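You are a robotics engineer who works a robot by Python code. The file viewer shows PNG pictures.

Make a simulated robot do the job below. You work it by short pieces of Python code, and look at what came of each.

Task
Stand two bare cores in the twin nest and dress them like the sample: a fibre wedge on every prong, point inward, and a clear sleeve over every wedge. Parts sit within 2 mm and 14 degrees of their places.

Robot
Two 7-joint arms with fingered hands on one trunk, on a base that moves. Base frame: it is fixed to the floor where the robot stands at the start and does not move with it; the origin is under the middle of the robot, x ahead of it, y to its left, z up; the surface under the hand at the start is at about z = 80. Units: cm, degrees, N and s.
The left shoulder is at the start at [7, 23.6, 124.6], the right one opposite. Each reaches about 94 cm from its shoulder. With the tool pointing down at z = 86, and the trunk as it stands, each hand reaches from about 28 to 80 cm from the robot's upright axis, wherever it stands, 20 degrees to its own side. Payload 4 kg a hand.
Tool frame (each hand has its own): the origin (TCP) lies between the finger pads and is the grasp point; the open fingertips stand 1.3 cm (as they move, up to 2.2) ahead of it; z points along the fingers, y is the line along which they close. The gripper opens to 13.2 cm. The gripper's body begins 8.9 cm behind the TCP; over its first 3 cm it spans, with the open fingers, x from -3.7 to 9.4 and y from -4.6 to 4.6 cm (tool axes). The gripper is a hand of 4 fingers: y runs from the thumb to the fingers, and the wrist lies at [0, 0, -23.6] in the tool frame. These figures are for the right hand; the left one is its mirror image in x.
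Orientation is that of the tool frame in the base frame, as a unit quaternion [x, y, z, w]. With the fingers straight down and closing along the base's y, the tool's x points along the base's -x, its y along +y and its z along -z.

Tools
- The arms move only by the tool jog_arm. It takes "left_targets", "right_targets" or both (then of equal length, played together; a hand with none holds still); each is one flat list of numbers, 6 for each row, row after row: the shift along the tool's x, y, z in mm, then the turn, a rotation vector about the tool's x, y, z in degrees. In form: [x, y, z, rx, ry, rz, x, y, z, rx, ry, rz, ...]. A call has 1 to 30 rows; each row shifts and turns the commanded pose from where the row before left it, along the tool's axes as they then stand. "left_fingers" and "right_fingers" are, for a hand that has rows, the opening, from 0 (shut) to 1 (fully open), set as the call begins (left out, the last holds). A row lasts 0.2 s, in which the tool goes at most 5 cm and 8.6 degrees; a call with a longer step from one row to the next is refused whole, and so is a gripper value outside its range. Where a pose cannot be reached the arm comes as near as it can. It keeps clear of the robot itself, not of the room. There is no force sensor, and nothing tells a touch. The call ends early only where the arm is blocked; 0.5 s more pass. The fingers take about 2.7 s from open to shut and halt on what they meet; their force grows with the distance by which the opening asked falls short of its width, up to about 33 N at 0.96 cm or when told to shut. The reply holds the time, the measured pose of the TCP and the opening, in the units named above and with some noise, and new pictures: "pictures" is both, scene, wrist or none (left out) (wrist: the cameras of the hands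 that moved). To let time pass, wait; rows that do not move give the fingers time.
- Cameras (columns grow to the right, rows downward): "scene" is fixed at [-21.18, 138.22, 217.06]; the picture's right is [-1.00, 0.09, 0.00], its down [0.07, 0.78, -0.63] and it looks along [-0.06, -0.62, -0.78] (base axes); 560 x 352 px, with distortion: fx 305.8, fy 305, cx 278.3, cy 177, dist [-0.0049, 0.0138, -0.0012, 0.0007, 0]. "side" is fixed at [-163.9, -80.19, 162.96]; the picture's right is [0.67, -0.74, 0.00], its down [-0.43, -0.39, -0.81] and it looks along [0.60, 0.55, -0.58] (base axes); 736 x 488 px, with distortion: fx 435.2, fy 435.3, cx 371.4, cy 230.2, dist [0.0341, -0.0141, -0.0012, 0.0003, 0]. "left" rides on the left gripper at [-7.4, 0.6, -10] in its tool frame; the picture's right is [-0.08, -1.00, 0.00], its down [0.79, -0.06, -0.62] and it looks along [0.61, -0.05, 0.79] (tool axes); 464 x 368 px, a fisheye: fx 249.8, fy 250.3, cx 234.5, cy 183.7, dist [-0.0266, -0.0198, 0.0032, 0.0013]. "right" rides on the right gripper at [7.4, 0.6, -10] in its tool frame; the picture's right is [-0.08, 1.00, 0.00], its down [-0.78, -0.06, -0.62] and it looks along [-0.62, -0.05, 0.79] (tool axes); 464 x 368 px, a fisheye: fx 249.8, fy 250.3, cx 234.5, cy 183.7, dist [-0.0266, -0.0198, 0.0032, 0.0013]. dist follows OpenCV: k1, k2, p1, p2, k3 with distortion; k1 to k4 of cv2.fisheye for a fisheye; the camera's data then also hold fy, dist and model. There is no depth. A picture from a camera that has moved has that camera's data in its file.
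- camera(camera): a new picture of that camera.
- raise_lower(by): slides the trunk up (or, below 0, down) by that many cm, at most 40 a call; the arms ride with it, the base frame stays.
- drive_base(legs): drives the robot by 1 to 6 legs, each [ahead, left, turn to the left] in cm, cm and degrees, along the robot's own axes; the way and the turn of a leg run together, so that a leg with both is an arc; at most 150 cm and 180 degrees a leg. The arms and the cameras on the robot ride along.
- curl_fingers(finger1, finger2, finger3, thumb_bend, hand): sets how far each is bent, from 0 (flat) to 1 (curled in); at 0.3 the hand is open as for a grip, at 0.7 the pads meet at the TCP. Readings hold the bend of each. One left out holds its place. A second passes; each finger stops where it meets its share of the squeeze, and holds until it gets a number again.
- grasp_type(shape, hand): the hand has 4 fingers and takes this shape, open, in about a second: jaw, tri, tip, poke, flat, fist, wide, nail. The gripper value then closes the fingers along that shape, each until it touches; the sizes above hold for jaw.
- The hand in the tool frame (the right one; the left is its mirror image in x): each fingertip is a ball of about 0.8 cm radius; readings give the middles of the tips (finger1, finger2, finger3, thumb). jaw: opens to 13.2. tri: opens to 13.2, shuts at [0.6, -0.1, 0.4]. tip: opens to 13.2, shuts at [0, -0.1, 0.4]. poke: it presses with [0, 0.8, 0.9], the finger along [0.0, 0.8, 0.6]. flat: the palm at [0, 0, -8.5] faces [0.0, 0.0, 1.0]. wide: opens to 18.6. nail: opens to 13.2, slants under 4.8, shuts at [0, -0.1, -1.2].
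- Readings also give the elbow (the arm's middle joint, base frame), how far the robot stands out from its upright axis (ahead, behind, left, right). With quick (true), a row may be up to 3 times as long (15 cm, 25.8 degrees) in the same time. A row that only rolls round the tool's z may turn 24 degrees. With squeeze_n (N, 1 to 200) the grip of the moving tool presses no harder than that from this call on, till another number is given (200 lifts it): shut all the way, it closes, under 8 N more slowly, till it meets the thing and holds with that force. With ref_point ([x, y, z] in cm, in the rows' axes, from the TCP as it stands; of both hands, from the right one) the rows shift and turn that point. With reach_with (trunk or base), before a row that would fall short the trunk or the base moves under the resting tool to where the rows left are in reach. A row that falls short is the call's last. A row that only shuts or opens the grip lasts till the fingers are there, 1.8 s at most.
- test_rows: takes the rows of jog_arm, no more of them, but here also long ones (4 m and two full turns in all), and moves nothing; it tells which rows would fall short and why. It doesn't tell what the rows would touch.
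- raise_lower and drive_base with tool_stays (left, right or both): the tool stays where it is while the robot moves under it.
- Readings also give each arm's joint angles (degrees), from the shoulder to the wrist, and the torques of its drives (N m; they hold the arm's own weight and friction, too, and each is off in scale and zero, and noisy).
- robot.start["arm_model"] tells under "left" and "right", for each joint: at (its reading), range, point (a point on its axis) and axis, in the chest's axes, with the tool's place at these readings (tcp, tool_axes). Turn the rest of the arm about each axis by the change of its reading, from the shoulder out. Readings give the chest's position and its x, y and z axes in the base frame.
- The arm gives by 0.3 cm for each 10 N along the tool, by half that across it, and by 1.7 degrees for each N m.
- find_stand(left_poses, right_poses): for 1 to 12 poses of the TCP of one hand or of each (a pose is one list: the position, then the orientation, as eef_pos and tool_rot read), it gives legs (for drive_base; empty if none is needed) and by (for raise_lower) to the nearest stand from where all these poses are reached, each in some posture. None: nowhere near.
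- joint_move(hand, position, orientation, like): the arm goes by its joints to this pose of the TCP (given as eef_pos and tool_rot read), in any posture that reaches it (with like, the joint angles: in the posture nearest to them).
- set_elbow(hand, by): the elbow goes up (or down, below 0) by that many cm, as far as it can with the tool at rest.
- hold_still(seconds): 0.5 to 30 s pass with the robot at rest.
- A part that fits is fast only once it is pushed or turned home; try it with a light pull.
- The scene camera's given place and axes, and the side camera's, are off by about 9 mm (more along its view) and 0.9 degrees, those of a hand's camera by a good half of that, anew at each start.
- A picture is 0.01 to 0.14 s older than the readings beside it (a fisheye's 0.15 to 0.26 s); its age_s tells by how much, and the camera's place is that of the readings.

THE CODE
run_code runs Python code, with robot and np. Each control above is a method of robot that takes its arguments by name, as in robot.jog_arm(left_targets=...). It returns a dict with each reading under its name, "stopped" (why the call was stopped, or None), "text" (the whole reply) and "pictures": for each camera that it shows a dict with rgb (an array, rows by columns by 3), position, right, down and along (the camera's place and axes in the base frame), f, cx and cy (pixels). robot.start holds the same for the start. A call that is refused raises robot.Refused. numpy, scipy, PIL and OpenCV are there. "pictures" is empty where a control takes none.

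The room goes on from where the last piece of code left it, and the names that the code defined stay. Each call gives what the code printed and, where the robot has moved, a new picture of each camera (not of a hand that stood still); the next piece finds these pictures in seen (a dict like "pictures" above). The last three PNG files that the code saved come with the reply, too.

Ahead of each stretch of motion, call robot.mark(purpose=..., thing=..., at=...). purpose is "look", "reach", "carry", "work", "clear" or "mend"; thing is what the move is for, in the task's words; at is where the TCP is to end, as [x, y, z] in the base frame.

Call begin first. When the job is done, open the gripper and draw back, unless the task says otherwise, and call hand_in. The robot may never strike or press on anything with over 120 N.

Request:
begin()

```text
The code runs in /workdir/runs/start0.
clock: 0.0
left_eef_pos: [48.57, -0.66, 111.28]
left_tool_rot: [0.0, 1.0, 0.001, 0.0]
left_grip_width: 13.19
left_shape: jaw
left_bend: [0.3, 0.3, 0.3, 0.3]
left_fingertips: [[-2.24, 7.36, 0.6], [0.0, 7.35, 0.5], [2.27, 7.38, 0.55], [-0.06, -7.61, 0.43]]
left_joint angles: [122.4, 9.6, -99.9, 94.0, -83.7, 31.4, -96.6]
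left_joint torques: [19.76, 3.15, 8.48, -2.58, 0.0, 0.11, -0.04]
left_elbow: [36.57, 26.53, 142.78]
right_eef_pos: [33.43, -51.24, 106.74]
right_tool_rot: [-0.001, 1.0, 0.0, -0.001]
right_grip_width: 13.2
right_shape: jaw
right_bend: [0.3, 0.3, 0.3, 0.3]
right_fingertips: [[2.34, 7.41, 0.52], [-0.03, 7.41, 0.52], [-2.22, 7.39, 0.47], [0.05, -7.49, 0.44]]
right_joint angles: [20.5, 118.0, -16.8, 120.7, -80.9, 25.2, 23.7]
right_joint torques: [8.5, 12.6, 7.32, -3.37, 0.01, 0.12, 0.03]
right_elbow: [4.33, -54.41, 140.47]
trunk travel left (down, up): [-72.5, 21.5]
robot x, y, heading: [0.23, 0.21, -0.1]
stands out: [58.6, 28.8, 32.3, 62.9]
chest position: [0.32, -0.25, 124.51]
chest axes: [[1.0, 0.0, -0.0027], [0.0, 1.0, 0.0018], [0.0027, -0.0018, 1.0]]
at 0 s; pictures: scene, right, left, side
```

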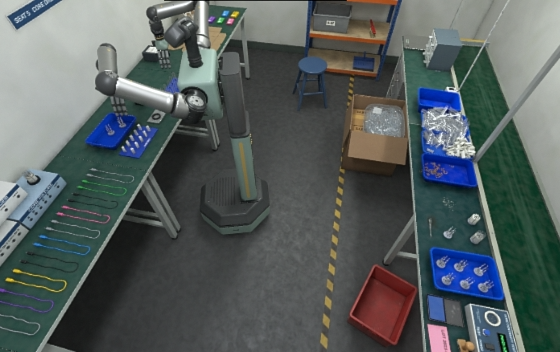

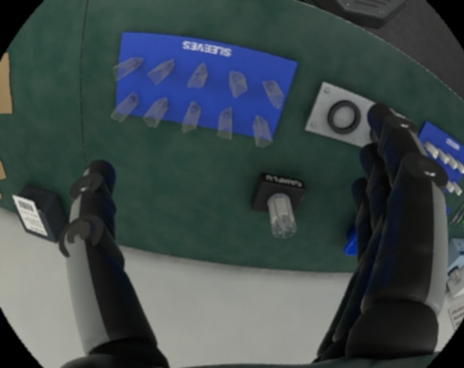

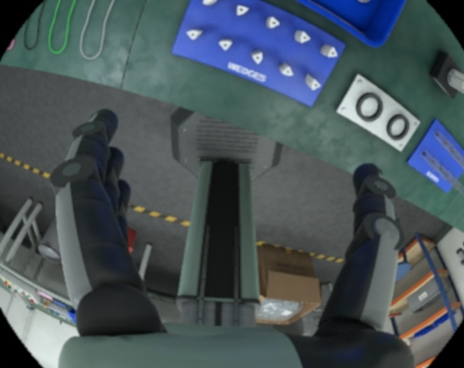

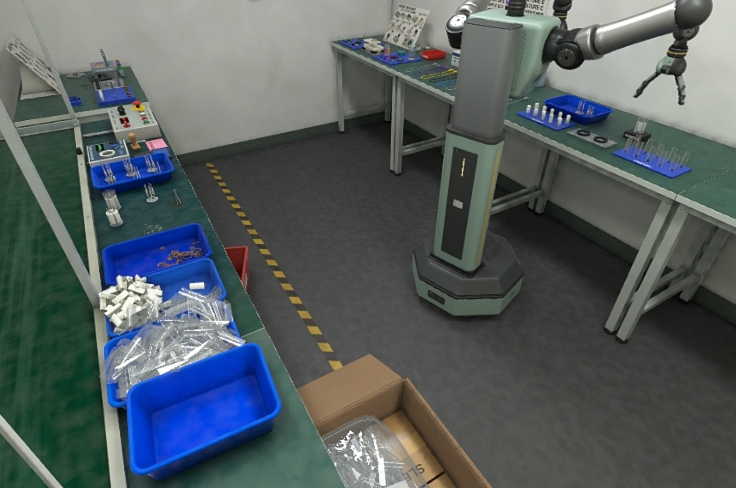

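```python
import numpy as np, cv2, json
from PIL import Image
S=robot.start
print(S.keys())
for k,v in S.items():
    if k not in('pictures','text'): print(k,v)
P=S['pictures']
for k,v in P.items():
    print(k,{a:(b if a!='rgb' else b.shape) for a,b in v.items()})
def save(rgb,name,box=None,s=3):
    im=rgb if box is None else rgb[box[1]:box[3],box[0]:box[2]]
    im=cv2.resize(np.ascontiguousarray(im),None,fx=s,fy=s,interpolation=cv2.INTER_CUBIC)
    Image.fromarray(im).save(name)
save(P['right']['rgb'],'r.png',s=3)
save(P['left']['rgb'],'l.png',s=3)
save(P['side']['rgb'],'s.png',(490,70,720,200),s=6)
```

```text
dict_keys(['stopped', 'text', 'clock', 'left_eef_pos', 'left_tool_rot', 'left_grip_width', 'left_shape', 'left_bend', 'left_fingertips', 'left_joint angles', 'left_joint torques', 'left_elbow', 'right_eef_pos', 'right_tool_rot', 'right_grip_width', 'right_shape', 'right_bend', 'right_fingertips', 'right_joint angles', 'right_joint torques', 'right_elbow', 'trunk travel left (down, up)', 'robot x, y, heading', 'stands out', 'chest position', 'chest axes', 'pictures', 'arm_model'])
stopped None
clock 0.0
left_eef_pos [48.57, -0.66, 111.28]
left_tool_rot [0.0, 1.0, 0.001, 0.0]
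left_grip_width 13.19
left_shape jaw
left_bend [0.3, 0.3, 0.3, 0.3]
left_fingertips [[-2.24, 7.36, 0.6], [0.0, 7.35, 0.5], [2.27, 7.38, 0.55], [-0.06, -7.61, 0.43]]
left_joint angles [122.4, 9.6, -99.9, 94.0, -83.7, 31.4, -96.6]
left_joint torques [19.76, 3.15, 8.48, -2.58, 0.0, 0.11, -0.04]
left_elbow [36.57, 26.53, 142.78]
right_eef_pos [33.43, -51.24, 106.74]
right_tool_rot [-0.001, 1.0, 0.0, -0.001]
right_grip_width 13.2
right_shape jaw
right_bend [0.3, 0.3, 0.3, 0.3]
right_fingertips [[2.34, 7.41, 0.52], [-0.03, 7.41, 0.52], [-2.22, 7.39, 0.47], [0.05, -7.49, 0.44]]
right_joint angles [20.5, 118.0, -16.8, 120.7, -80.9, 25.2, 23.7]
right_joint torques [8.5, 12.6, 7.32, -3.37, 0.01, 0.12, 0.03]
right_elbow [4.33, -54.41, 140.47]
trunk travel left (down, up) [-72.5, 21.5]
robot x, y, heading [0.23, 0.21, -0.1]
stands out [58.6, 28.8, 32.3, 62.9]
chest position [0.32, -0.25, 124.51]
chest axes [[1.0, 0.0, -0.0027], [0.0, 1.0, 0.0018], [0.0027, -0.0018, 1.0]]
arm_model {'left': {'at': [122.38, 9.63, -99.86, 94.01, -83.66, 31.44, -96.62], 'range': [[-66.0, 170.0], [-23.0, 147.0], [-147.0, 147.0], [2.0, 144.0], [-84.0, 84.0], [-115.0, 115.0], [-172.0, 172.0]], 'point': [[6.67, 16.45, 0.02], [6.67, 23.78, 0.0], [15.33, 25.53, 5.52], [36.27, 26.57, 18.24], [43.75, -0.59, 17.34], [47.84, -0.14, 10.66], [47.87, -0.15, 5.16]], 'axis': [[0.0, -1.0, 0.0018], [-0.5378, 0.0015, 0.8431], [-0.8312, -0.1682, -0.5299], [0.5057, 0.1673, -0.8463], [-0.8453, -0.0999, -0.5248], [-0.1155, 0.9933, -0.0031], [-0.0041, 0.0027, 1.0]], 'slides': [False, False, False, False, False, False, False], 'tcp': [47.94, -0.2, -12.97], 'tool_axes': [[-1.0, -0.0002, -0.0041], [-0.0002, 1.0, -0.0027], [0.0041, -0.0027, -1.0]]}, 'right': {'at': [20.48, 118.02, -16.75, 120.68, -80.94, 25.24, 23.66], 'range': [[-66.0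, 170.0], [-23.0, 147.0], [-147.0, 147.0], [2.0, 144.0], [-84.0, 84.0], [-115.0, 115.0], [-172.0, 172.0]], 'point': [[6.67, -16.0, 0.07], [6.67, -23.32, 0.09], [4.94, -32.51, 4.69], [4.01, -54.38, 15.73], [31.26, -47.63, 13.17], [32.63, -50.72, 6.09], [32.66, -50.73, 0.59]], 'axis': [[0.0, -1.0, 0.0018], [-0.9358, -0.0006, -0.3524], [-0.1656, -0.8819, 0.4413], [-0.0282, 0.4515, 0.8918], [0.3606, -0.8275, 0.4304], [0.9163, 0.4006, 0.0026], [0.0042, -0.003, -1.0]], 'slides': [False, False, False, False, False, False, False], 'tcp': [32.73, -50.79, -17.55], 'tool_axes': [[-1.0, 0.0007, -0.0042], [0.0007, 1.0, -0.003], [0.0042, -0.003, -1.0]]}}
scene {'position': array([-21.18, 138.22, 217.06]), 'right': array([-0.9957,  0.0925,  0.    ]), 'down': array([ 0.0721,  0.777 , -0.6254]), 'along': array([-0.0578, -0.6227, -0.7803]), 'f': 305.8, 'cx': 278.3, 'cy': 177.0, 'fy': 305.0, 'dist': array([-0.0049,  0.0138, -0.0012,  0.0007,  0.    ]), 'model': 'radial', 'age_s': 0.027, 'rgb': (352, 560, 3)}
right {'position': array([ 25.83, -50.57, 116.57]), 'right': array([7.780e-02, 9.969e-01, 1.000e-04]), 'down': array([ 0.786 , -0.0614,  0.6151]), 'along': array([ 0.6133, -0.0477, -0.7885]), 'f': 249.8, 'cx': 234.5, 'cy': 183.7, 'fy': 250.3, 'dist': array([-0.0266, -0.0198,  0.0032,  0.0013]), 'model': 'fisheye', 'age_s': 0.222, 'rgb': (368, 464, 3)}
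left {'position': array([ 5.5910e+01, -4.0000e-02,  1.2134e+02]), 'right': array([ 0.0772, -0.997 , -0.0028]), 'down': array([-0.7842, -0.0625,  0.6173]), 'along': array([-0.6157, -0.0455, -0.7867]), 'f': 249.8, 'cx': 234.5, 'cy': 183.7, 'fy': 250.3, 'dist': array([-0.0266, -0.0198,  0.0032,  0.0013]), 'model': 'fisheye', 'age_s': 0.217, 'rgb': (368, 464, 3)}
side {'position': array([-163.9 ,  -80.19,  162.96]), 'right': array([ 0.6702, -0.7421,  0.    ]), 'down': array([-0.4319, -0.3901, -0.8132]), 'along': array([ 0.6035,  0.545 , -0.582 ]), 'f': 435.2, 'cx': 371.4, 'cy': 230.2, 'fy': 435.3, 'dist': array([ 0.0341, -0.0141, -0.0012,  0.0003,  0.    ]), 'model': 'radial', 'age_s': 0.039, 'rgb': (488, 736, 3)}
at 0 s; pictures: r.png, l.png, s.png
```

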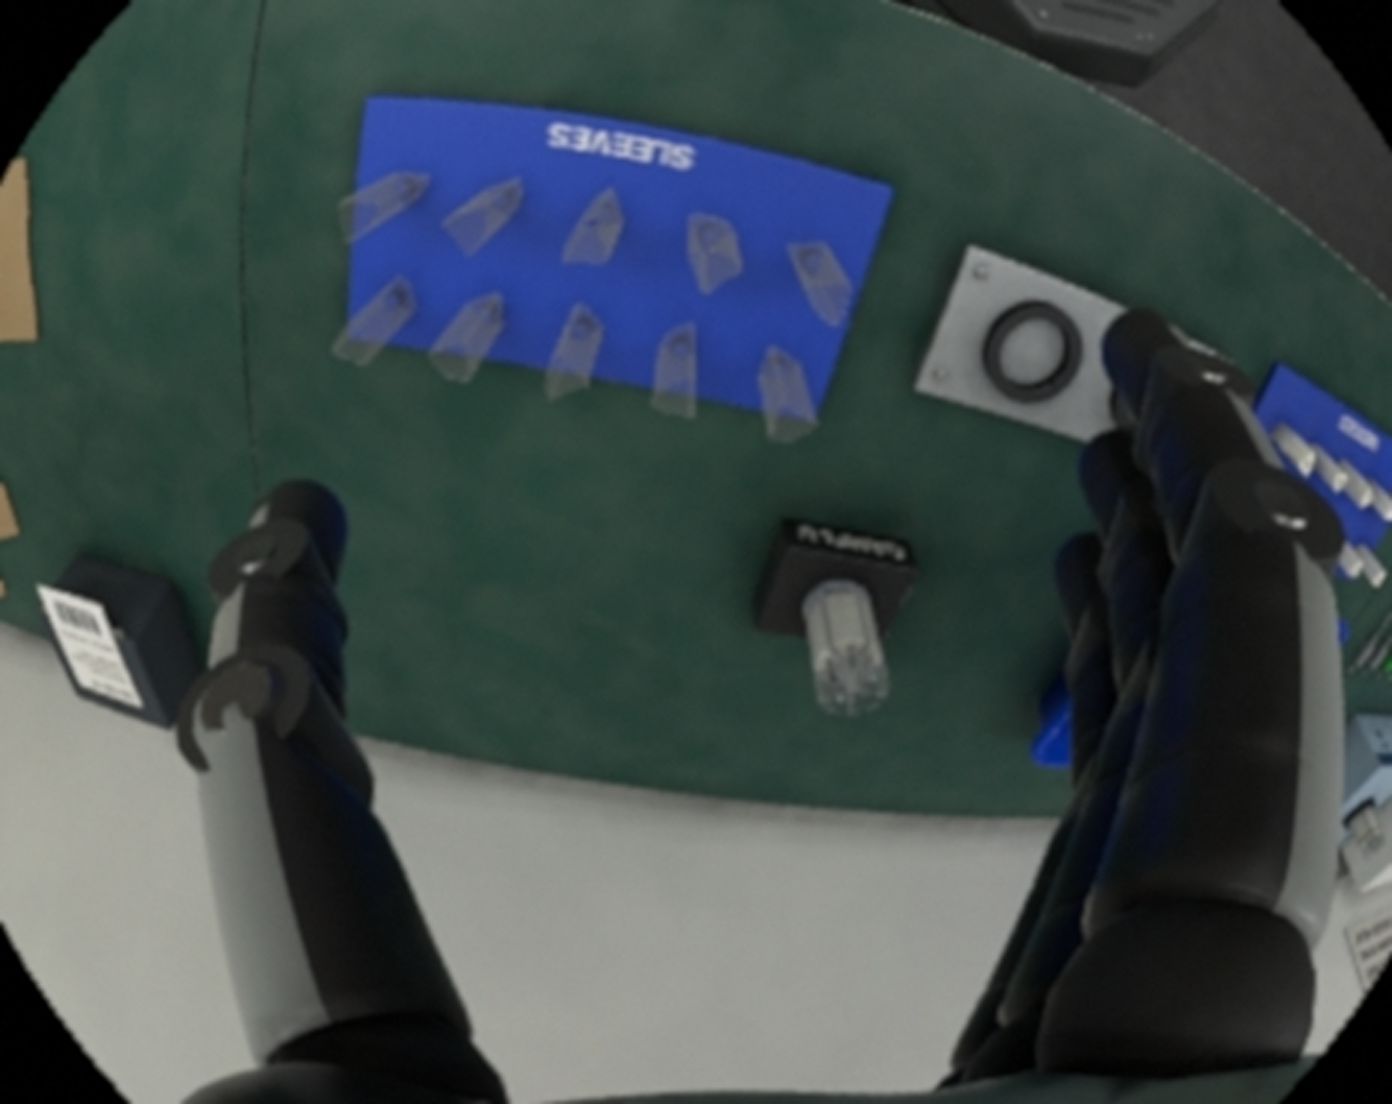

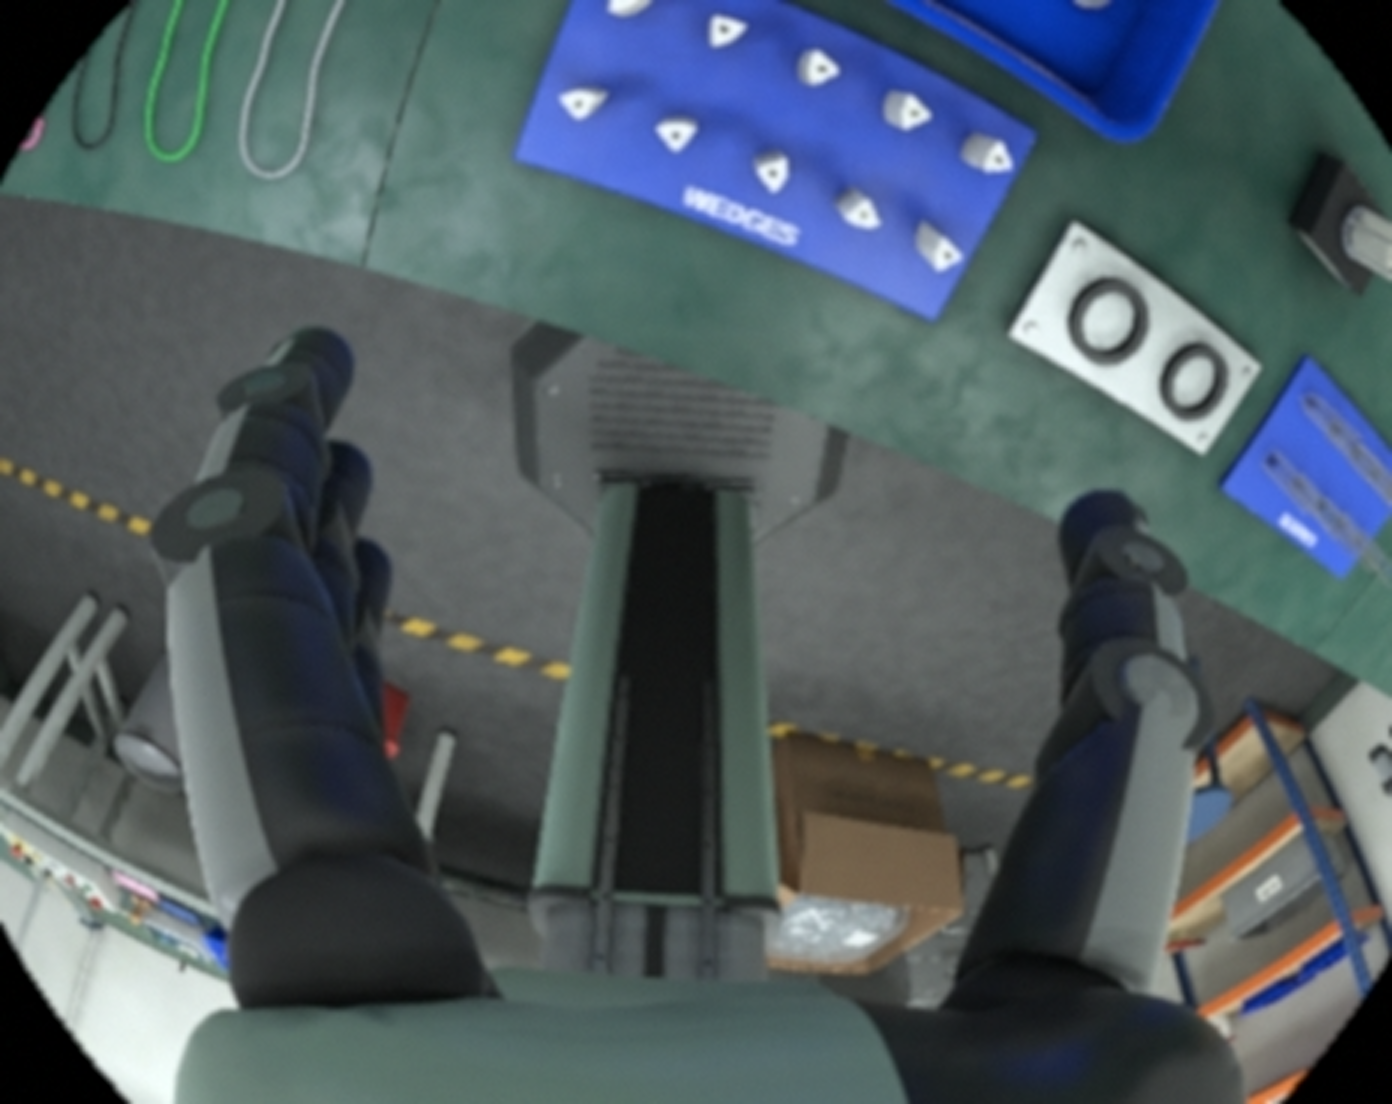

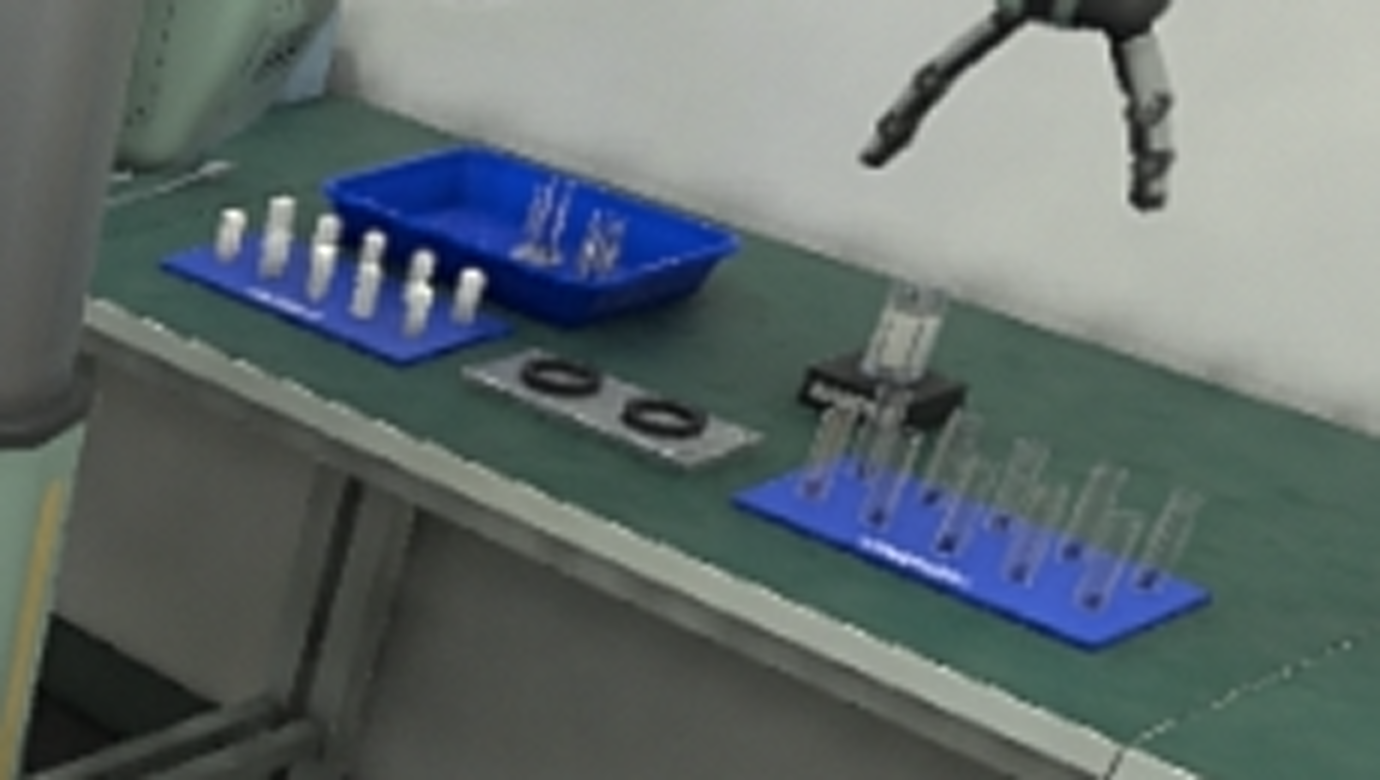

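```python
import time
from scipy.spatial.transform import Rotation as Rot
def unproj(c,uv):
    uv=np.asarray(uv,float).reshape(-1,1,2)
    K=np.array([[c['f'],0,c['cx']],[0,c['fy'],c['cy']],[0,0,1.]])
    if c['model']=='fisheye':
        x=(uv[:,0,0]-c['cx'])/c['f']; y=(uv[:,0,1]-c['cy'])/c['fy']
        td=np.hypot(x,y); th=td.copy(); k=c['dist']
        for i in range(20):
            t2=th*th
            f=th*(1+k[0]*t2+k[1]*t2**2+k[2]*t2**3+k[3]*t2**4)-td
            df=1+3*k[0]*t2+5*k[1]*t2**2+7*k[2]*t2**3+9*k[3]*t2**4
            th=th-f/df
        s=np.sin(th)/np.maximum(td,1e-9)
        d=np.stack([x*s,y*s,np.cos(th)],1)
    else:
        n=cv2.undistortPoints(uv,K,np.array(c['dist']))[:,0]
        d=np.c_[n,np.ones(len(n))]
    R=np.stack([c['right'],c['down'],c['along']],1)
    d=d@R.T
    return d/np.linalg.norm(d,axis=1,keepdims=True)
def proj(c,X):
    X=np.asarray(X,float); sh=X.shape[:-1]; X=X.reshape(-1,3)
    R=np.stack([c['right'],c['down'],c['along']],1)
    p=(X-c['position'])@R; k=c['dist']
    if c['model']=='fisheye':
        r=np.hypot(p[:,0],p[:,1]); th=np.arctan2(r,p[:,2]); t2=th*th
        td=th*(1+k[0]*t2+k[1]*t2**2+k[2]*t2**3+k[3]*t2**4)
        x=p[:,0]/np.maximum(r,1e-9)*td; y=p[:,1]/np.maximum(r,1e-9)*td
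    else:
        a=p[:,0]/p[:,2]; b=p[:,1]/p[:,2]; r2=a*a+b*b
        g=1+k[0]*r2+k[1]*r2**2+k[4]*r2**3
        x=a*g+2*k[2]*a*b+k[3]*(r2+2*a*a); y=b*g+k[2]*(r2+2*b*b)+2*k[3]*a*b
    return np.stack([x*c['f']+c['cx'],y*c['fy']+c['cy']],1).reshape(sh+(2,))
def onz(c,uv,z):
    d=unproj(c,uv); t=(z-c['position'][2])/d[:,2]
    return c['position']+d*t[:,None]
def tri(obs):
    A=np.zeros((3,3)); b=np.zeros(3)
    for c,uv in obs:
        d=unproj(c,uv)[0]; M=np.eye(3)-np.outer(d,d); A+=M; b+=M@c['position']
    return np.linalg.solve(A,b)
r=robot.camera(camera='left'); print({k:v for k,v in r.items() if k!='pictures'}); print(r['pictures'].keys())
r2=robot.camera(camera='left')
print(r['pictures']['left']['position'],r2['pictures']['left']['position'],r['pictures']['left']['along'],r2['pictures']['left']['along'])
print(np.std(r['pictures']['left']['rgb'].astype(float)-r2['pictures']['left']['rgb']))
save(P['scene']['rgb'],'s.png',(70,60,220,180),s=8)
```

```text
{'stopped': None, 'text': 'taken', 'taken': ''}
dict_keys(['left'])
[ 5.5910e+01 -4.0000e-02  1.2134e+02] [ 5.5910e+01 -4.0000e-02  1.2134e+02] [-0.6157 -0.0455 -0.7867] [-0.6157 -0.0455 -0.7867]
1.2515240973961739
at 0 s; pictures: s.png
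```

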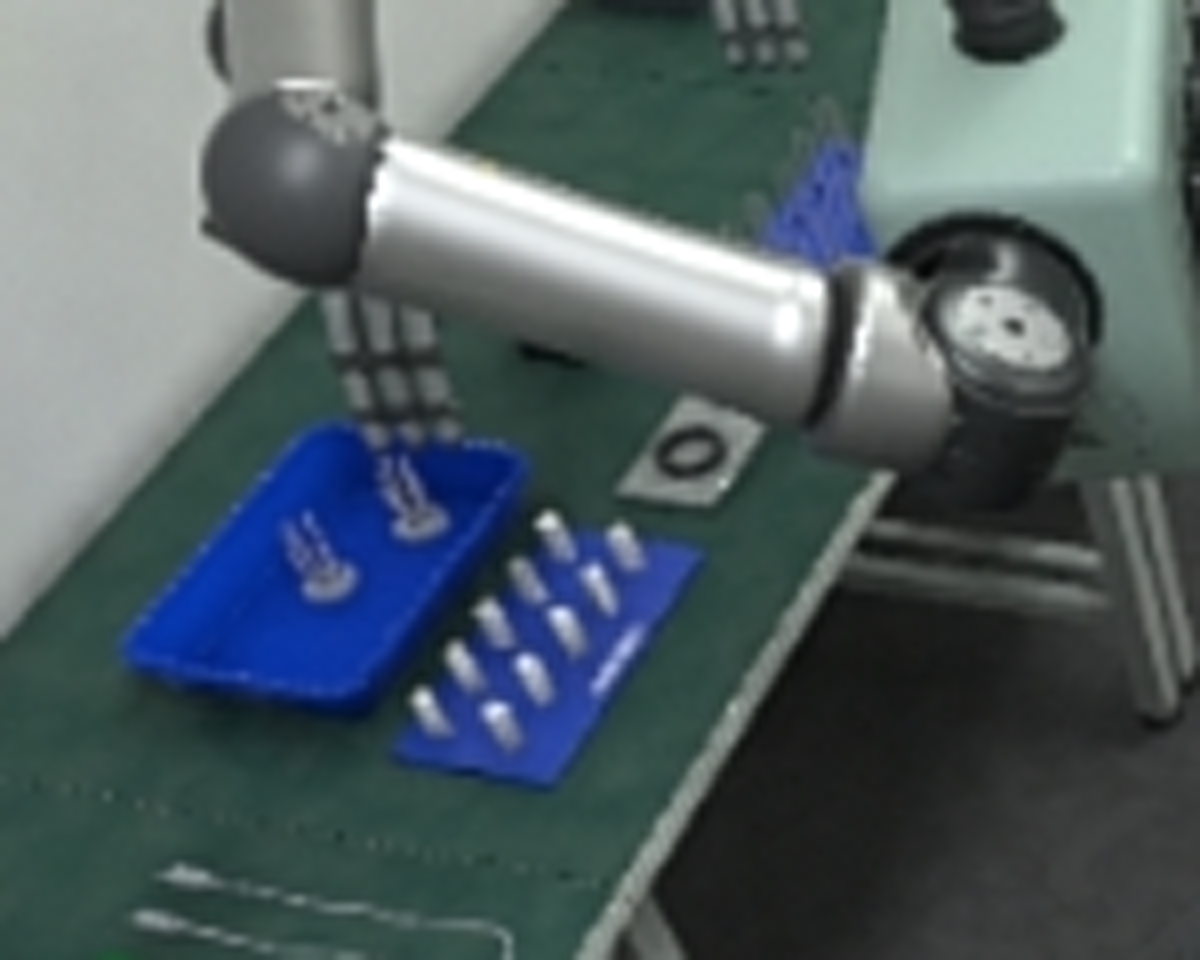

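```python
def snap(name,n=4):
    cs=[robot.camera(camera=name)['pictures'][name] for i in range(n)]
    c=dict(cs[-1]); c['rgbf']=np.mean([x['rgb'].astype(np.float32) for x in cs],0); c['rgb']=np.clip(c['rgbf']+.5,0,255).astype(np.uint8)
    return c
C0={k:snap(k,8) for k in ['left','right','scene','side']}
def topview(c,x0,x1,y0,y1,z,s=20,grid=5,gain=1.0):
    # image: up=+x, left=+y
    xs=x1-(np.arange(int((x1-x0)*s))+.5)/s; ys=y1-(np.arange(int((y1-y0)*s))+.5)/s
    X,Y=np.meshgrid(xs,ys,indexing='ij')
    uv=proj(c,np.stack([X,Y,np.full_like(X,z)],-1)).astype(np.float32)
    im=cv2.remap(c.get('rgbf',c['rgb']).astype(np.float32),uv[...,0],uv[...,1],cv2.INTER_CUBIC)
    im=np.clip(im*gain,0,255).astype(np.uint8)
    if grid:
        for x in np.arange(np.ceil(x0/grid)*grid,x1,grid):
            v=int((x1-x)*s); cv2.line(im,(0,v),(12,v),(255,255,0),1); cv2.putText(im,'%g'%x,(14,v+4),0,0.4,(255,255,0),1)
        for y in np.arange(np.ceil(y0/grid)*grid,y1,grid):
            u=int((y1-y)*s); cv2.line(im,(u,0),(u,12),(255,255,0),1); cv2.putText(im,'%g'%y,(u-10,24),0,0.4,(255,255,0),1)
        for x in np.arange(np.ceil(x0/grid)*grid,x1,grid):
            for y in np.arange(np.ceil(y0/grid)*grid,y1,grid):
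                cv2.circle(im,(int((y1-y)*s),int((x1-x)*s)),1,(255,255,0),-1)
    return im
Image.fromarray(topview(C0['left'],15,75,-60,25,80,16)).save('a.png')
Image.fromarray(topview(C0['right'],15,75,-75,10,80,16)).save('b.png')
Image.fromarray(topview(C0['scene'],15,85,-60,25,80,14)).save('c.png')
L,Rr,Sc,Sd=C0['left'],C0['right'],C0['scene'],C0['side']
f3=lambda u,v:((u+.5)/3-.5,(v+.5)/3-.5)
fs=lambda u,v:(490+(u+.5)/6-.5,70+(v+.5)/6-.5)
fc=lambda u,v:(70+(u+.5)/8-.5,60+(v+.5)/8-.5)
print(tri([(L,f3(1205,455)),(Rr,f3(970,245))]),tri([(L,f3(1262,367)),(Rr,f3(917,388))]),tri([(L,f3(1195,380)),(Rr,f3(1032,350))]))
print('cores',onz(Sc,[fc(420,522),fc(328,580)],81))
```

```text
[ 35.80085107 -38.30959983  80.92493007] [ 43.88454533 -40.70369466  80.87193107] [ 41.54341169 -34.3014432   81.16917701]
cores [[ 67.53118879 -23.96529669  81.        ]
 [ 73.35994972 -17.48422334  81.        ]]
at 0 s; pictures: a.png, b.png, c.png
```

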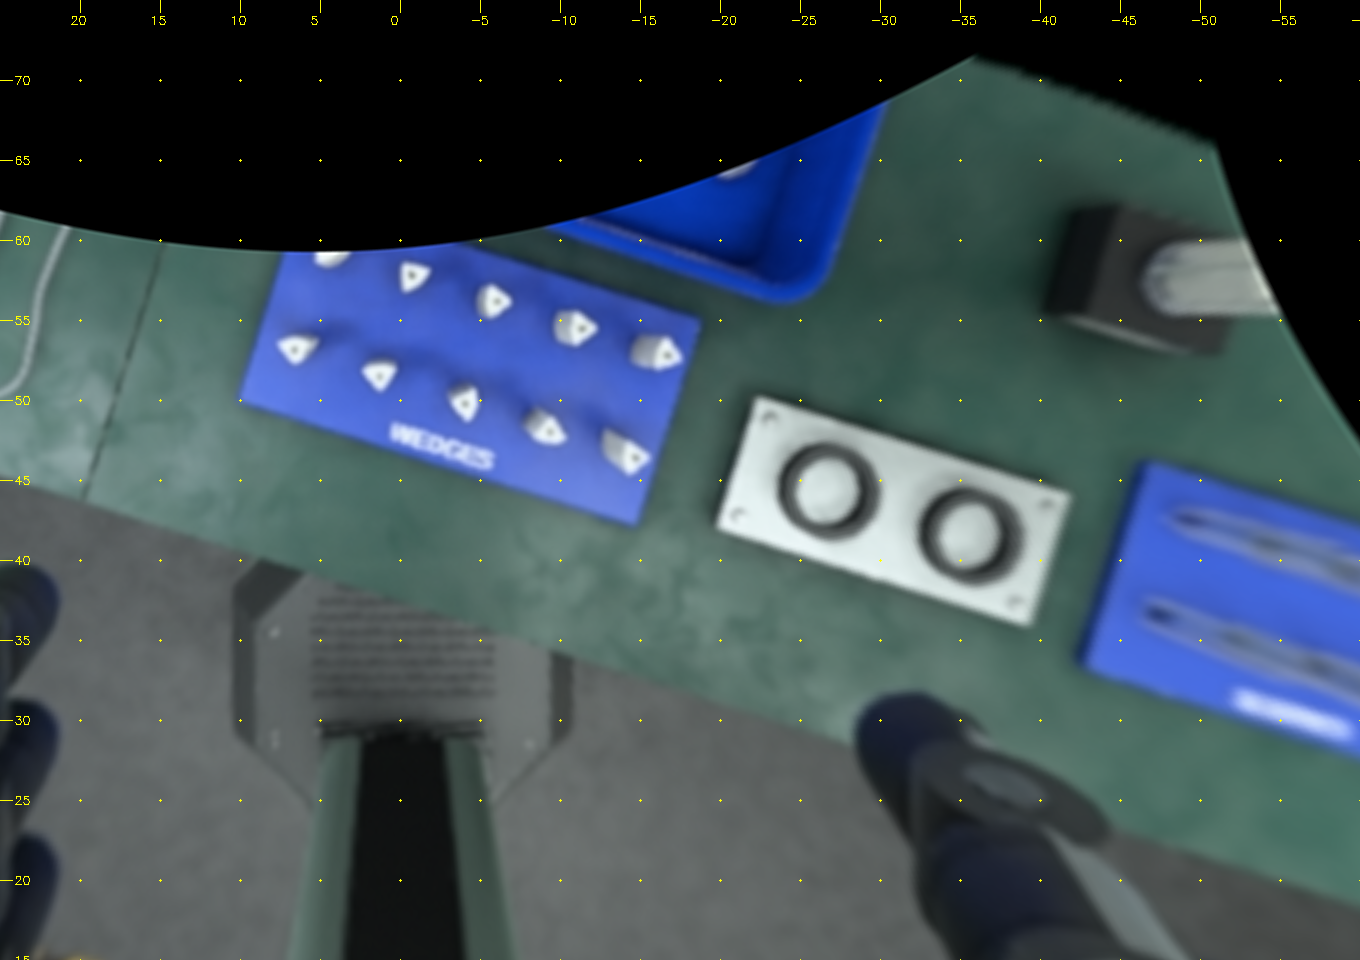

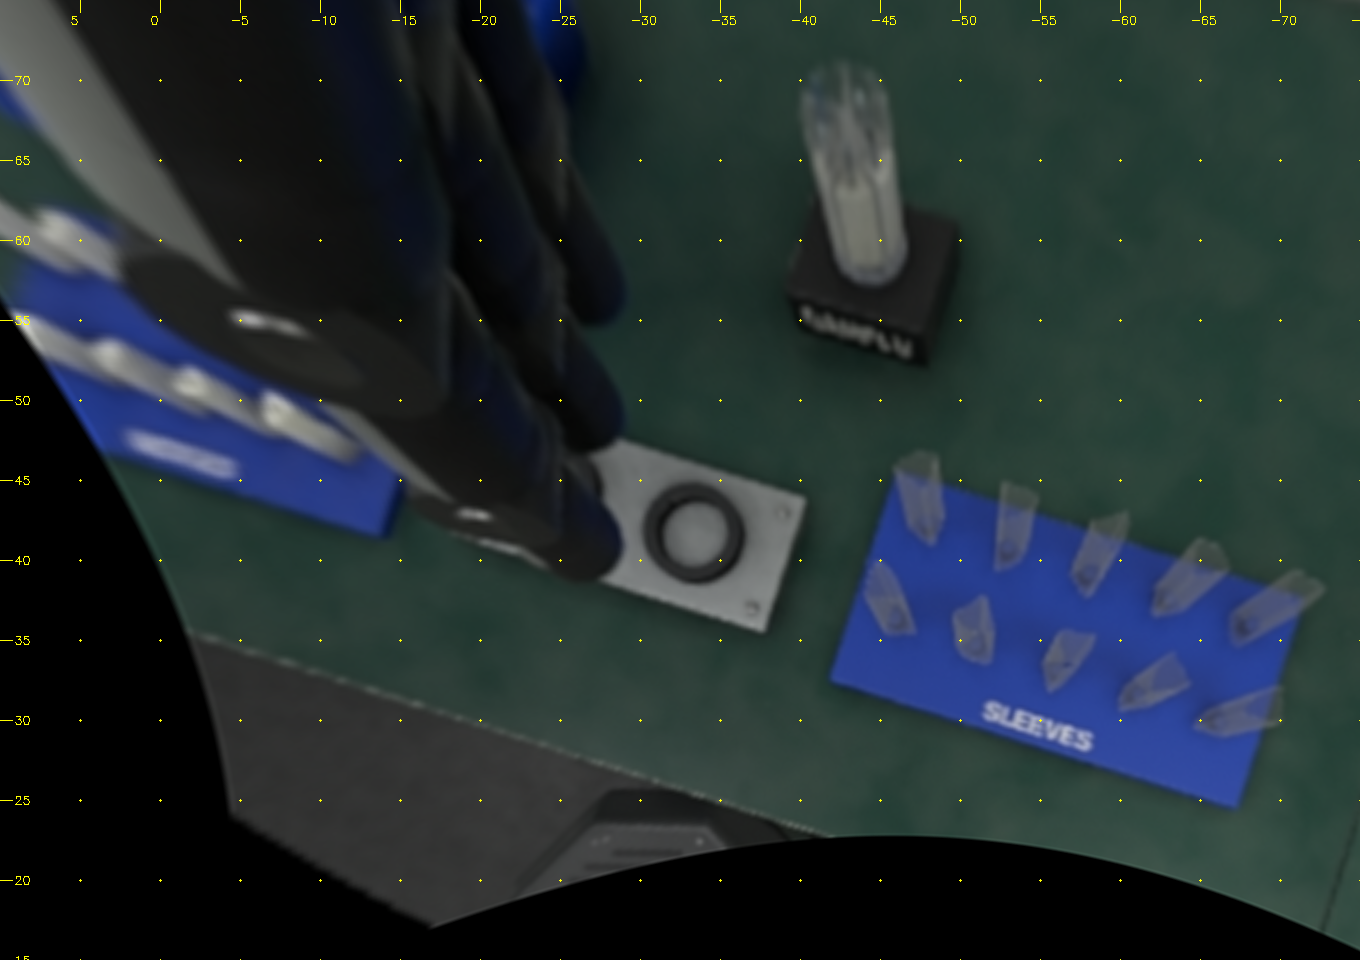

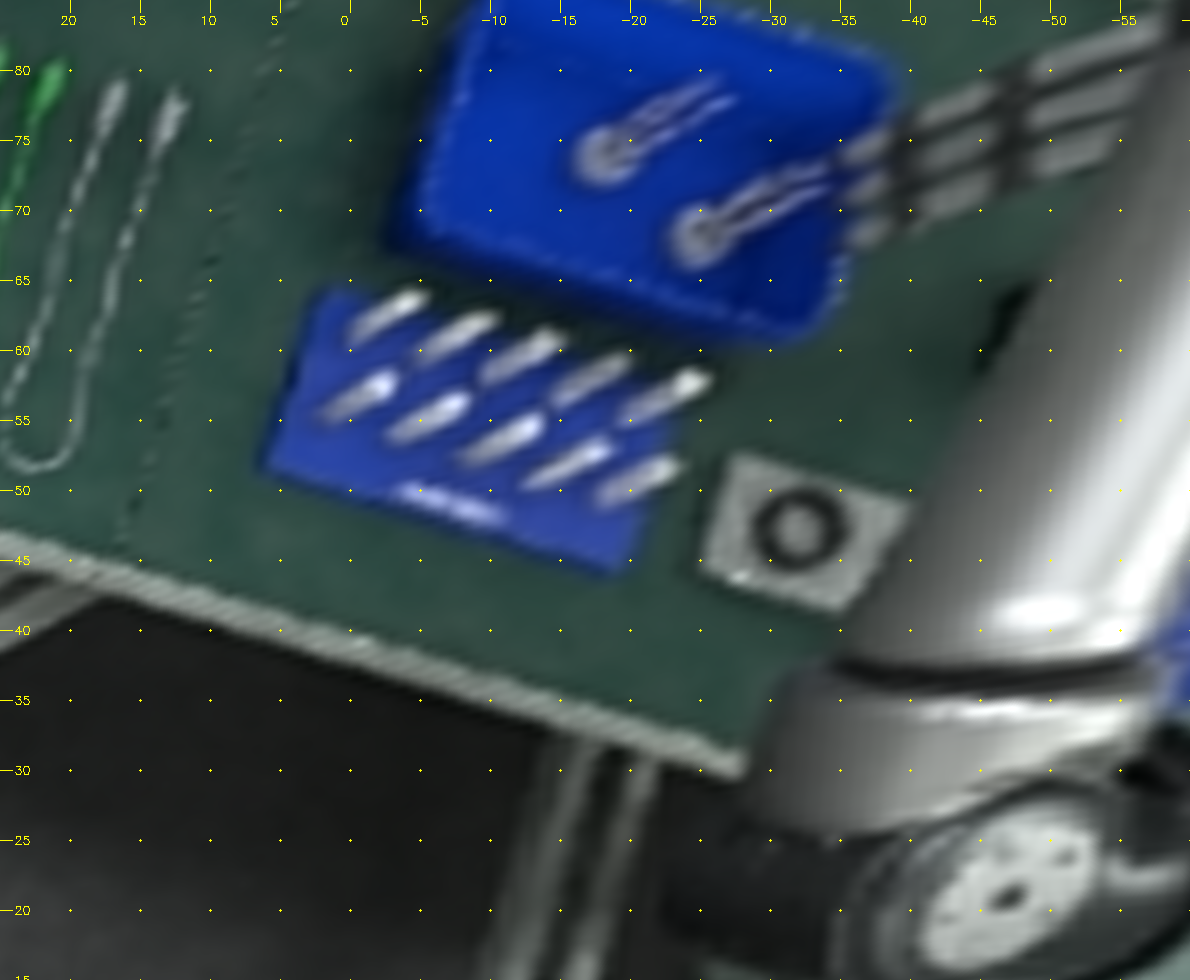

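```python
from scipy.optimize import least_squares
AM=S['arm_model']
def fk(h,q,full=False):
    m=AM[h]; R=np.eye(3); t=np.zeros(3); pts=[]
    for i in range(7):
        a=np.array(m['axis'][i]); a=a/np.linalg.norm(a); p=np.array(m['point'][i])
        pts.append(R@p+t)
        Ri=Rot.from_rotvec(a*np.radians(q[i]-m['at'][i])).as_matrix()
        t=R@(p-Ri@p)+t; R=R@Ri
    T=np.array(m['tool_axes']).T
    return (R@np.array(m['tcp'])+t,R@T,pts) if full else (R@np.array(m['tcp'])+t,R@T)
def Rdown(yaw):
    return Rot.from_euler('z',yaw,degrees=True).as_matrix()@np.diag([-1.,1,-1])
def ik(h,p,R,q0,w=0.02):
    rg=np.array(AM[h]['range']); mid=rg.mean(1); half=(rg[:,1]-rg[:,0])/2
    def f(q):
        a,b=fk(h,q)
        u=(q-mid)/half
        return np.r_[a-p,20*Rot.from_matrix(b@R.T).as_rotvec(),w*(u**3)[:6]]
    s=least_squares(f,np.clip(q0,rg[:,0]+.1,rg[:,1]-.1),bounds=(rg[:,0],rg[:,1]))
    return s.x,np.linalg.norm(s.fun[:6])
for up in (0,10,20):
    print('up',up)
    for nm,p in dict(coreB=(70,24.5,86),coreBup=(70,24.5,95),wedge=(46,38,85),wedge2=(52,16,85),nestL=(48,4.5,92),nestR=(48,-4.5,92),nestRhi=(48,-4.5,99)).items():
        pc=np.array(p)-np.array([0,0,124.5+up])
        q,e=ik('left',pc,Rdown(0),np.array(AM['left']['at']))
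        print(nm,np.round(q),round(e,2),np.round(fk('left',q,True)[2][3]))
```

```text
up 0
coreB [  92.   10. -130.   36.  -66.   33. -148.] 0.0 [41. 27. -1.]
coreBup [ 104.   11. -135.   44.  -69.   39. -145.] 0.0 [41. 28.  6.]
wedge [  98.   64. -116.  107.  -71.   -2. -138.] 0.0 [25. 54.  1.]
wedge2 [  99.   28. -120.   98.  -64.    5. -111.] 0.0 [38. 38.  4.]
nestL [ 111.   13. -119.  104.  -62.   14.  -91.] 0.0 [39. 29. 11.]
nestR [ 109.   -0. -117.   93.  -62.   18.  -87.] 0.0 [40. 21. 10.]
nestRhi [ 119.    0. -116.   95.  -61.   27.  -85.] 0.0 [38. 21. 16.]
up 10
coreB [  81.    3. -147.   25.  -48.   44. -136.] 0.0 [41. 24. -8.]
coreBup [  91.    9. -130.   34.  -66.   33. -148.] 0.0 [41. 27. -1.]
wedge [  76.   61. -104.   97.  -64.  -10. -145.] 0.0 [25. 53. -6.]
wedge2 [  83.   27. -113.   87.  -63.   -5. -120.] 0.0 [38. 37. -5.]
nestL [  95.   13. -118.   97.  -63.    2.  -97.] 0.0 [41. 29.  2.]
nestR [  94.   -1. -117.   85.  -64.    6.  -93.] 0.0 [41. 20.  1.]
nestRhi [ 105.   -1. -117.   91.  -63.   14.  -88.] 0.0 [41. 21.  7.]
up 20
coreB [  68.    1. -147.   14.  -37.   39. -133.] 2.08 [ 38.  23. -15.]
coreBup [  78.    1. -147.   18.  -49.   46. -139.] 0.09 [ 40.  23. -10.]
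wedge [  56.   54.  -91.   82.  -58.  -15. -156.] 0.0 [ 26.  50. -13.]
wedge2 [  65.   24. -102.   71.  -61.  -14. -134.] 0.0 [ 36.  35. -14.]
nestL [  78.   12. -113.   84.  -63.   -9. -108.] 0.0 [40. 28. -8.]
nestR [  76.   -2. -112.   71.  -65.   -6. -106.] 0.0 [40. 20. -9.]
nestRhi [  89.   -1. -116.   82.  -64.    2.  -96.] 0.0 [41. 20. -2.]
at 0 s; pictures: none, as the robot has not moved
```

```python
robot.mark(purpose='reach',thing='bare cores',at=[45.3,-31.4,111.3])
r=robot.drive_base(legs=[[1.4,-16.5,-17.3]])
print(r['text'])
```

```text
clock: 2.1
left_eef_pos: [44.71, -32.38, 111.24]
left_tool_rot: [0.154, 0.988, 0.001, 0.0]
left_grip_width: 13.19
left_shape: jaw
left_bend: [0.3, 0.3, 0.3, 0.3]
left_fingertips: [[-2.24, 7.36, 0.6], [0.0, 7.35, 0.5], [2.27, 7.38, 0.55], [-0.06, -7.61, 0.43]]
left_joint angles: [122.4, 9.6, -99.9, 93.8, -83.7, 31.6, -96.8]
left_joint torques: [19.99, 3.36, 8.38, -2.49, 0.01, 0.01, 0.02]
left_elbow: [41.71, -2.95, 142.76]
right_eef_pos: [14.8, -75.68, 106.63]
right_tool_rot: [0.156, 0.988, 0.002, 0.0]
right_grip_width: 13.2
right_shape: jaw
right_bend: [0.3, 0.3, 0.3, 0.3]
right_fingertips: [[2.34, 7.41, 0.52], [-0.03, 7.41, 0.52], [-2.22, 7.39, 0.47], [0.05, -7.49, 0.44]]
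right_joint angles: [20.3, 118.0, -16.5, 120.6, -81.0, 25.3, 23.7]
right_joint torques: [7.88, 13.06, 7.6, -3.02, -0.12, 0.2, 0.08]
right_elbow: [-13.74, -70.11, 140.19]
trunk travel left (down, up): [-72.5, 21.5]
robot x, y, heading: [-1.27, -16.99, -17.7]
stands out: [58.6, 28.8, 32.1, 63.0]
chest position: [-1.0, -17.19, 124.45]
chest axes: [[0.952, -0.306, -0.0026], [0.306, 0.952, 0.0026], [0.0017, -0.0033, 1.0]]
at 2 s; pictures: scene, right, left, side
```

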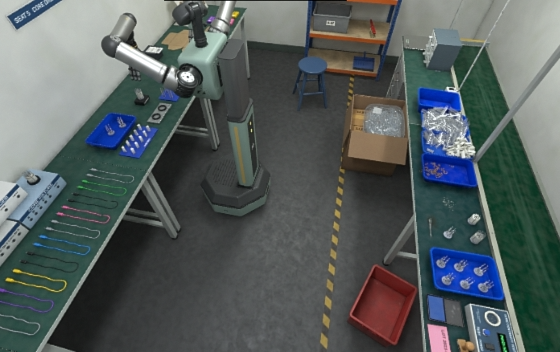

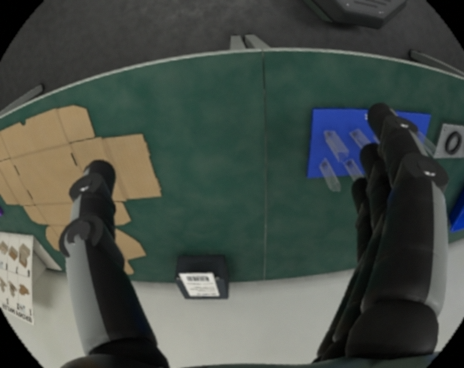

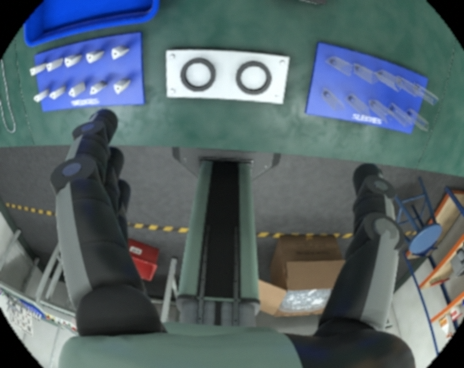

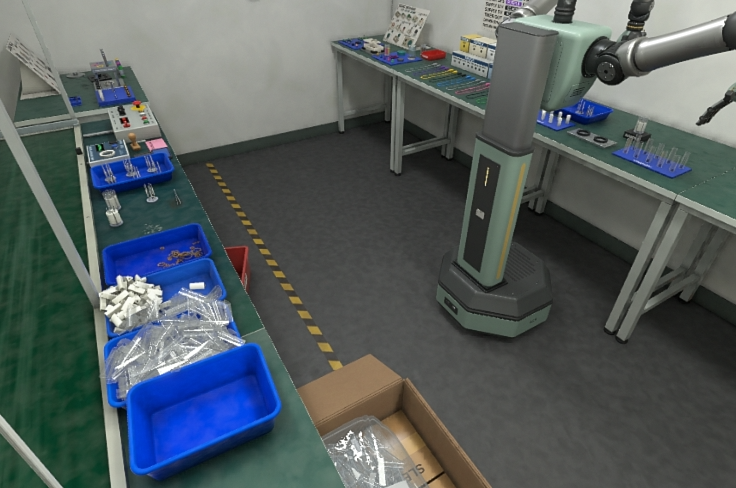

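```python
lib=r'''
import numpy as np, cv2, pickle, copy
from PIL import Image
from scipy.spatial.transform import Rotation as Rot, Slerp
from scipy.optimize import least_squares
np.set_printoptions(precision=3,suppress=True,linewidth=170)
def Rz(a): return Rot.from_euler('z',a,degrees=True).as_matrix()
RW=Rz(-17.4); OW=np.array([43.,-30.,0.])
def toW(p): return (np.asarray(p,float)-OW)@RW
def toB(p): return np.asarray(p,float)@RW.T+OW
def poseW(r,h): return toW(r[h+'_eef_pos']), RW.T@Rot.from_quat(r[h+'_tool_rot']).as_matrix()
def camW(c):
    c=dict(c); c['position']=toW(c['position'])
    for k in('right','down','along'): c[k]=np.asarray(c[k])@RW
    return c
def yawof(R): return np.degrees(np.arctan2(-R[0,1],R[1,1]))
'''
exec(lib)
last=r
rs=[r]+[robot.hold_still(seconds=0.5) for i in range(3)]
for x in rs:
    print(x['clock'],x['left_eef_pos'],x['left_tool_rot'],x['right_eef_pos'],x['right_tool_rot'],x['left_joint angles'],x['robot x, y, heading'],x['chest position'],x['left_fingertips'][1],x['left_grip_width'])
c=robot.camera(camera='left')['pictures']['left']; print(c['position'],c['right'],c['along'],seen['left']['position'],seen['left']['right'])
last=rs[-1]
print(poseW(last,'left'),poseW(last,'right'))
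```

```text
2.1 [44.71, -32.38, 111.24] [0.154, 0.988, 0.001, 0.0] [14.8, -75.68, 106.63] [0.156, 0.988, 0.002, 0.0] [122.4, 9.6, -99.9, 93.8, -83.7, 31.6, -96.8] [-1.27, -16.99, -17.7] [-1.0, -17.19, 124.45] [0.0, 7.35, 0.5] 13.19
2.6 [44.72, -32.36, 111.24] [0.154, 0.988, 0.0, 0.0] [14.81, -75.67, 106.62] [0.156, 0.988, 0.001, 0.0] [122.4, 9.5, -99.9, 93.8, -83.7, 31.6, -96.8] [-1.26, -16.98, -17.7] [-0.98, -17.14, 124.45] [0.0, 7.35, 0.5] 13.19
3.2 [44.81, -32.19, 111.38] [0.154, 0.988, 0.0, 0.0] [14.86, -75.61, 106.57] [0.155, 0.988, 0.001, 0.0] [122.4, 9.5, -99.9, 93.8, -83.7, 31.6, -96.8] [-1.26, -16.97, -17.7] [-0.88, -17.1, 124.59] [0.0, 7.35, 0.5] 13.19
3.7 [44.81, -32.18, 111.38] [0.154, 0.988, 0.0, 0.0] [14.87, -75.6, 106.58] [0.155, 0.988, 0.001, 0.0] [122.4, 9.5, -99.9, 93.8, -83.7, 31.6, -96.8] [-1.26, -16.97, -17.7] [-0.88, -17.09, 124.59] [0.0, 7.35, 0.5] 13.19
[ 51.92 -33.81 121.37] [-0.231 -0.973 -0.003] [-0.601  0.145 -0.786] [ 51.87 -33.86 121.33] [-0.232 -0.973 -0.003]
(array([  2.379,  -1.539, 111.38 ]), array([[-1.   ,  0.006,  0.   ],
       [ 0.006,  1.   ,  0.   ],
       [ 0.   ,  0.   , -1.   ]])) (array([-13.207, -51.925, 106.58 ]), array([[-1.   ,  0.008, -0.   ],
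       [ 0.008,  1.   ,  0.002],
       [ 0.   ,  0.002, -1.   ]]))
at 4 s; pictures: scene, side
```

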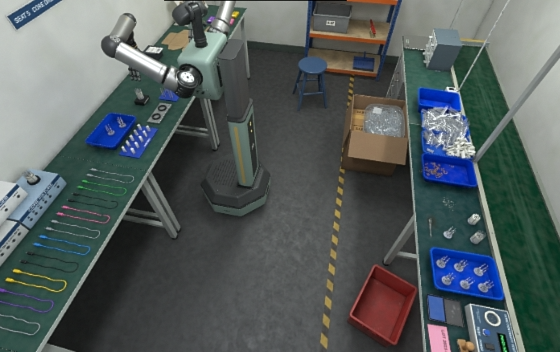

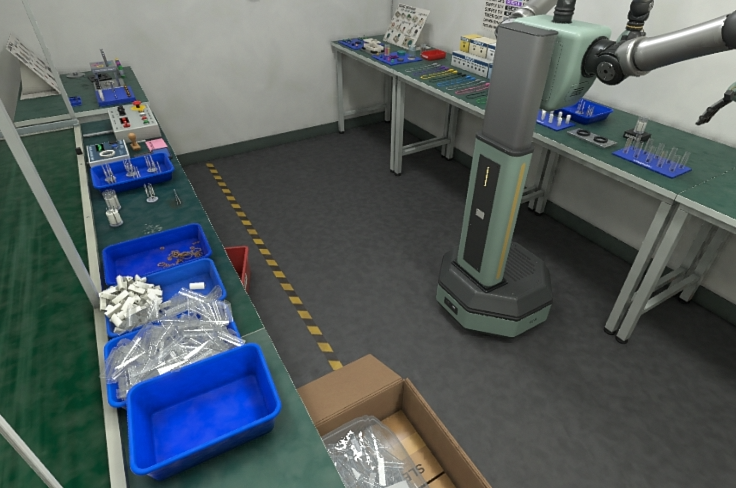

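```python
def shift(a,b,box):
    A=cv2.cvtColor(a['rgbf'],cv2.COLOR_RGB2GRAY)[box[1]:box[3],box[0]:box[2]]; B=cv2.cvtColor(b['rgbf'],cv2.COLOR_RGB2GRAY)[box[1]:box[3],box[0]:box[2]]
    w=np.eye(2,3,dtype=np.float32)
    cc,w=cv2.findTransformECC(A,B,w,cv2.MOTION_TRANSLATION,(3,100,1e-6),None,1)
    return w[:,2]
print(seen.keys())
a0=snap('left',2)
X=onz(a0,[(228,75)],81)
for i in range(4):
    x=robot.hold_still(seconds=0.5); a=snap('left',2)
    print(x['clock'],x['left_eef_pos'],x['chest position'],x['chest axes'][2],a['position'],'img shift',shift(a0,a,(155,35,300,115)),'pred',proj(a,X)[0]-proj(a0,X)[0])
last=x
```

```text
dict_keys(['scene', 'right', 'left', 'side'])
4.2 [44.81, -32.18, 111.38] [-0.88, -17.1, 124.59] [0.002, -0.0026, 1.0] [ 51.92 -33.81 121.37] img shift [ 0.025 -0.026] pred [-0.025  0.   ]
4.7 [44.81, -32.18, 111.38] [-0.88, -17.1, 124.59] [0.002, -0.0026, 1.0] [ 51.92 -33.81 121.37] img shift [ 0.017 -0.011] pred [-0.005 -0.002]
5.2 [44.81, -32.18, 111.38] [-0.88, -17.1, 124.59] [0.002, -0.0026, 1.0] [ 51.92 -33.81 121.37] img shift [ 0.001 -0.006] pred [-0.005 -0.002]
5.7 [44.81, -32.18, 111.38] [-0.88, -17.1, 124.59] [0.002, -0.0026, 1.0] [ 51.92 -33.81 121.36] img shift [ 0.012 -0.027] pred [-0.007  0.014]
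at 6 s; pictures: scene, side
```

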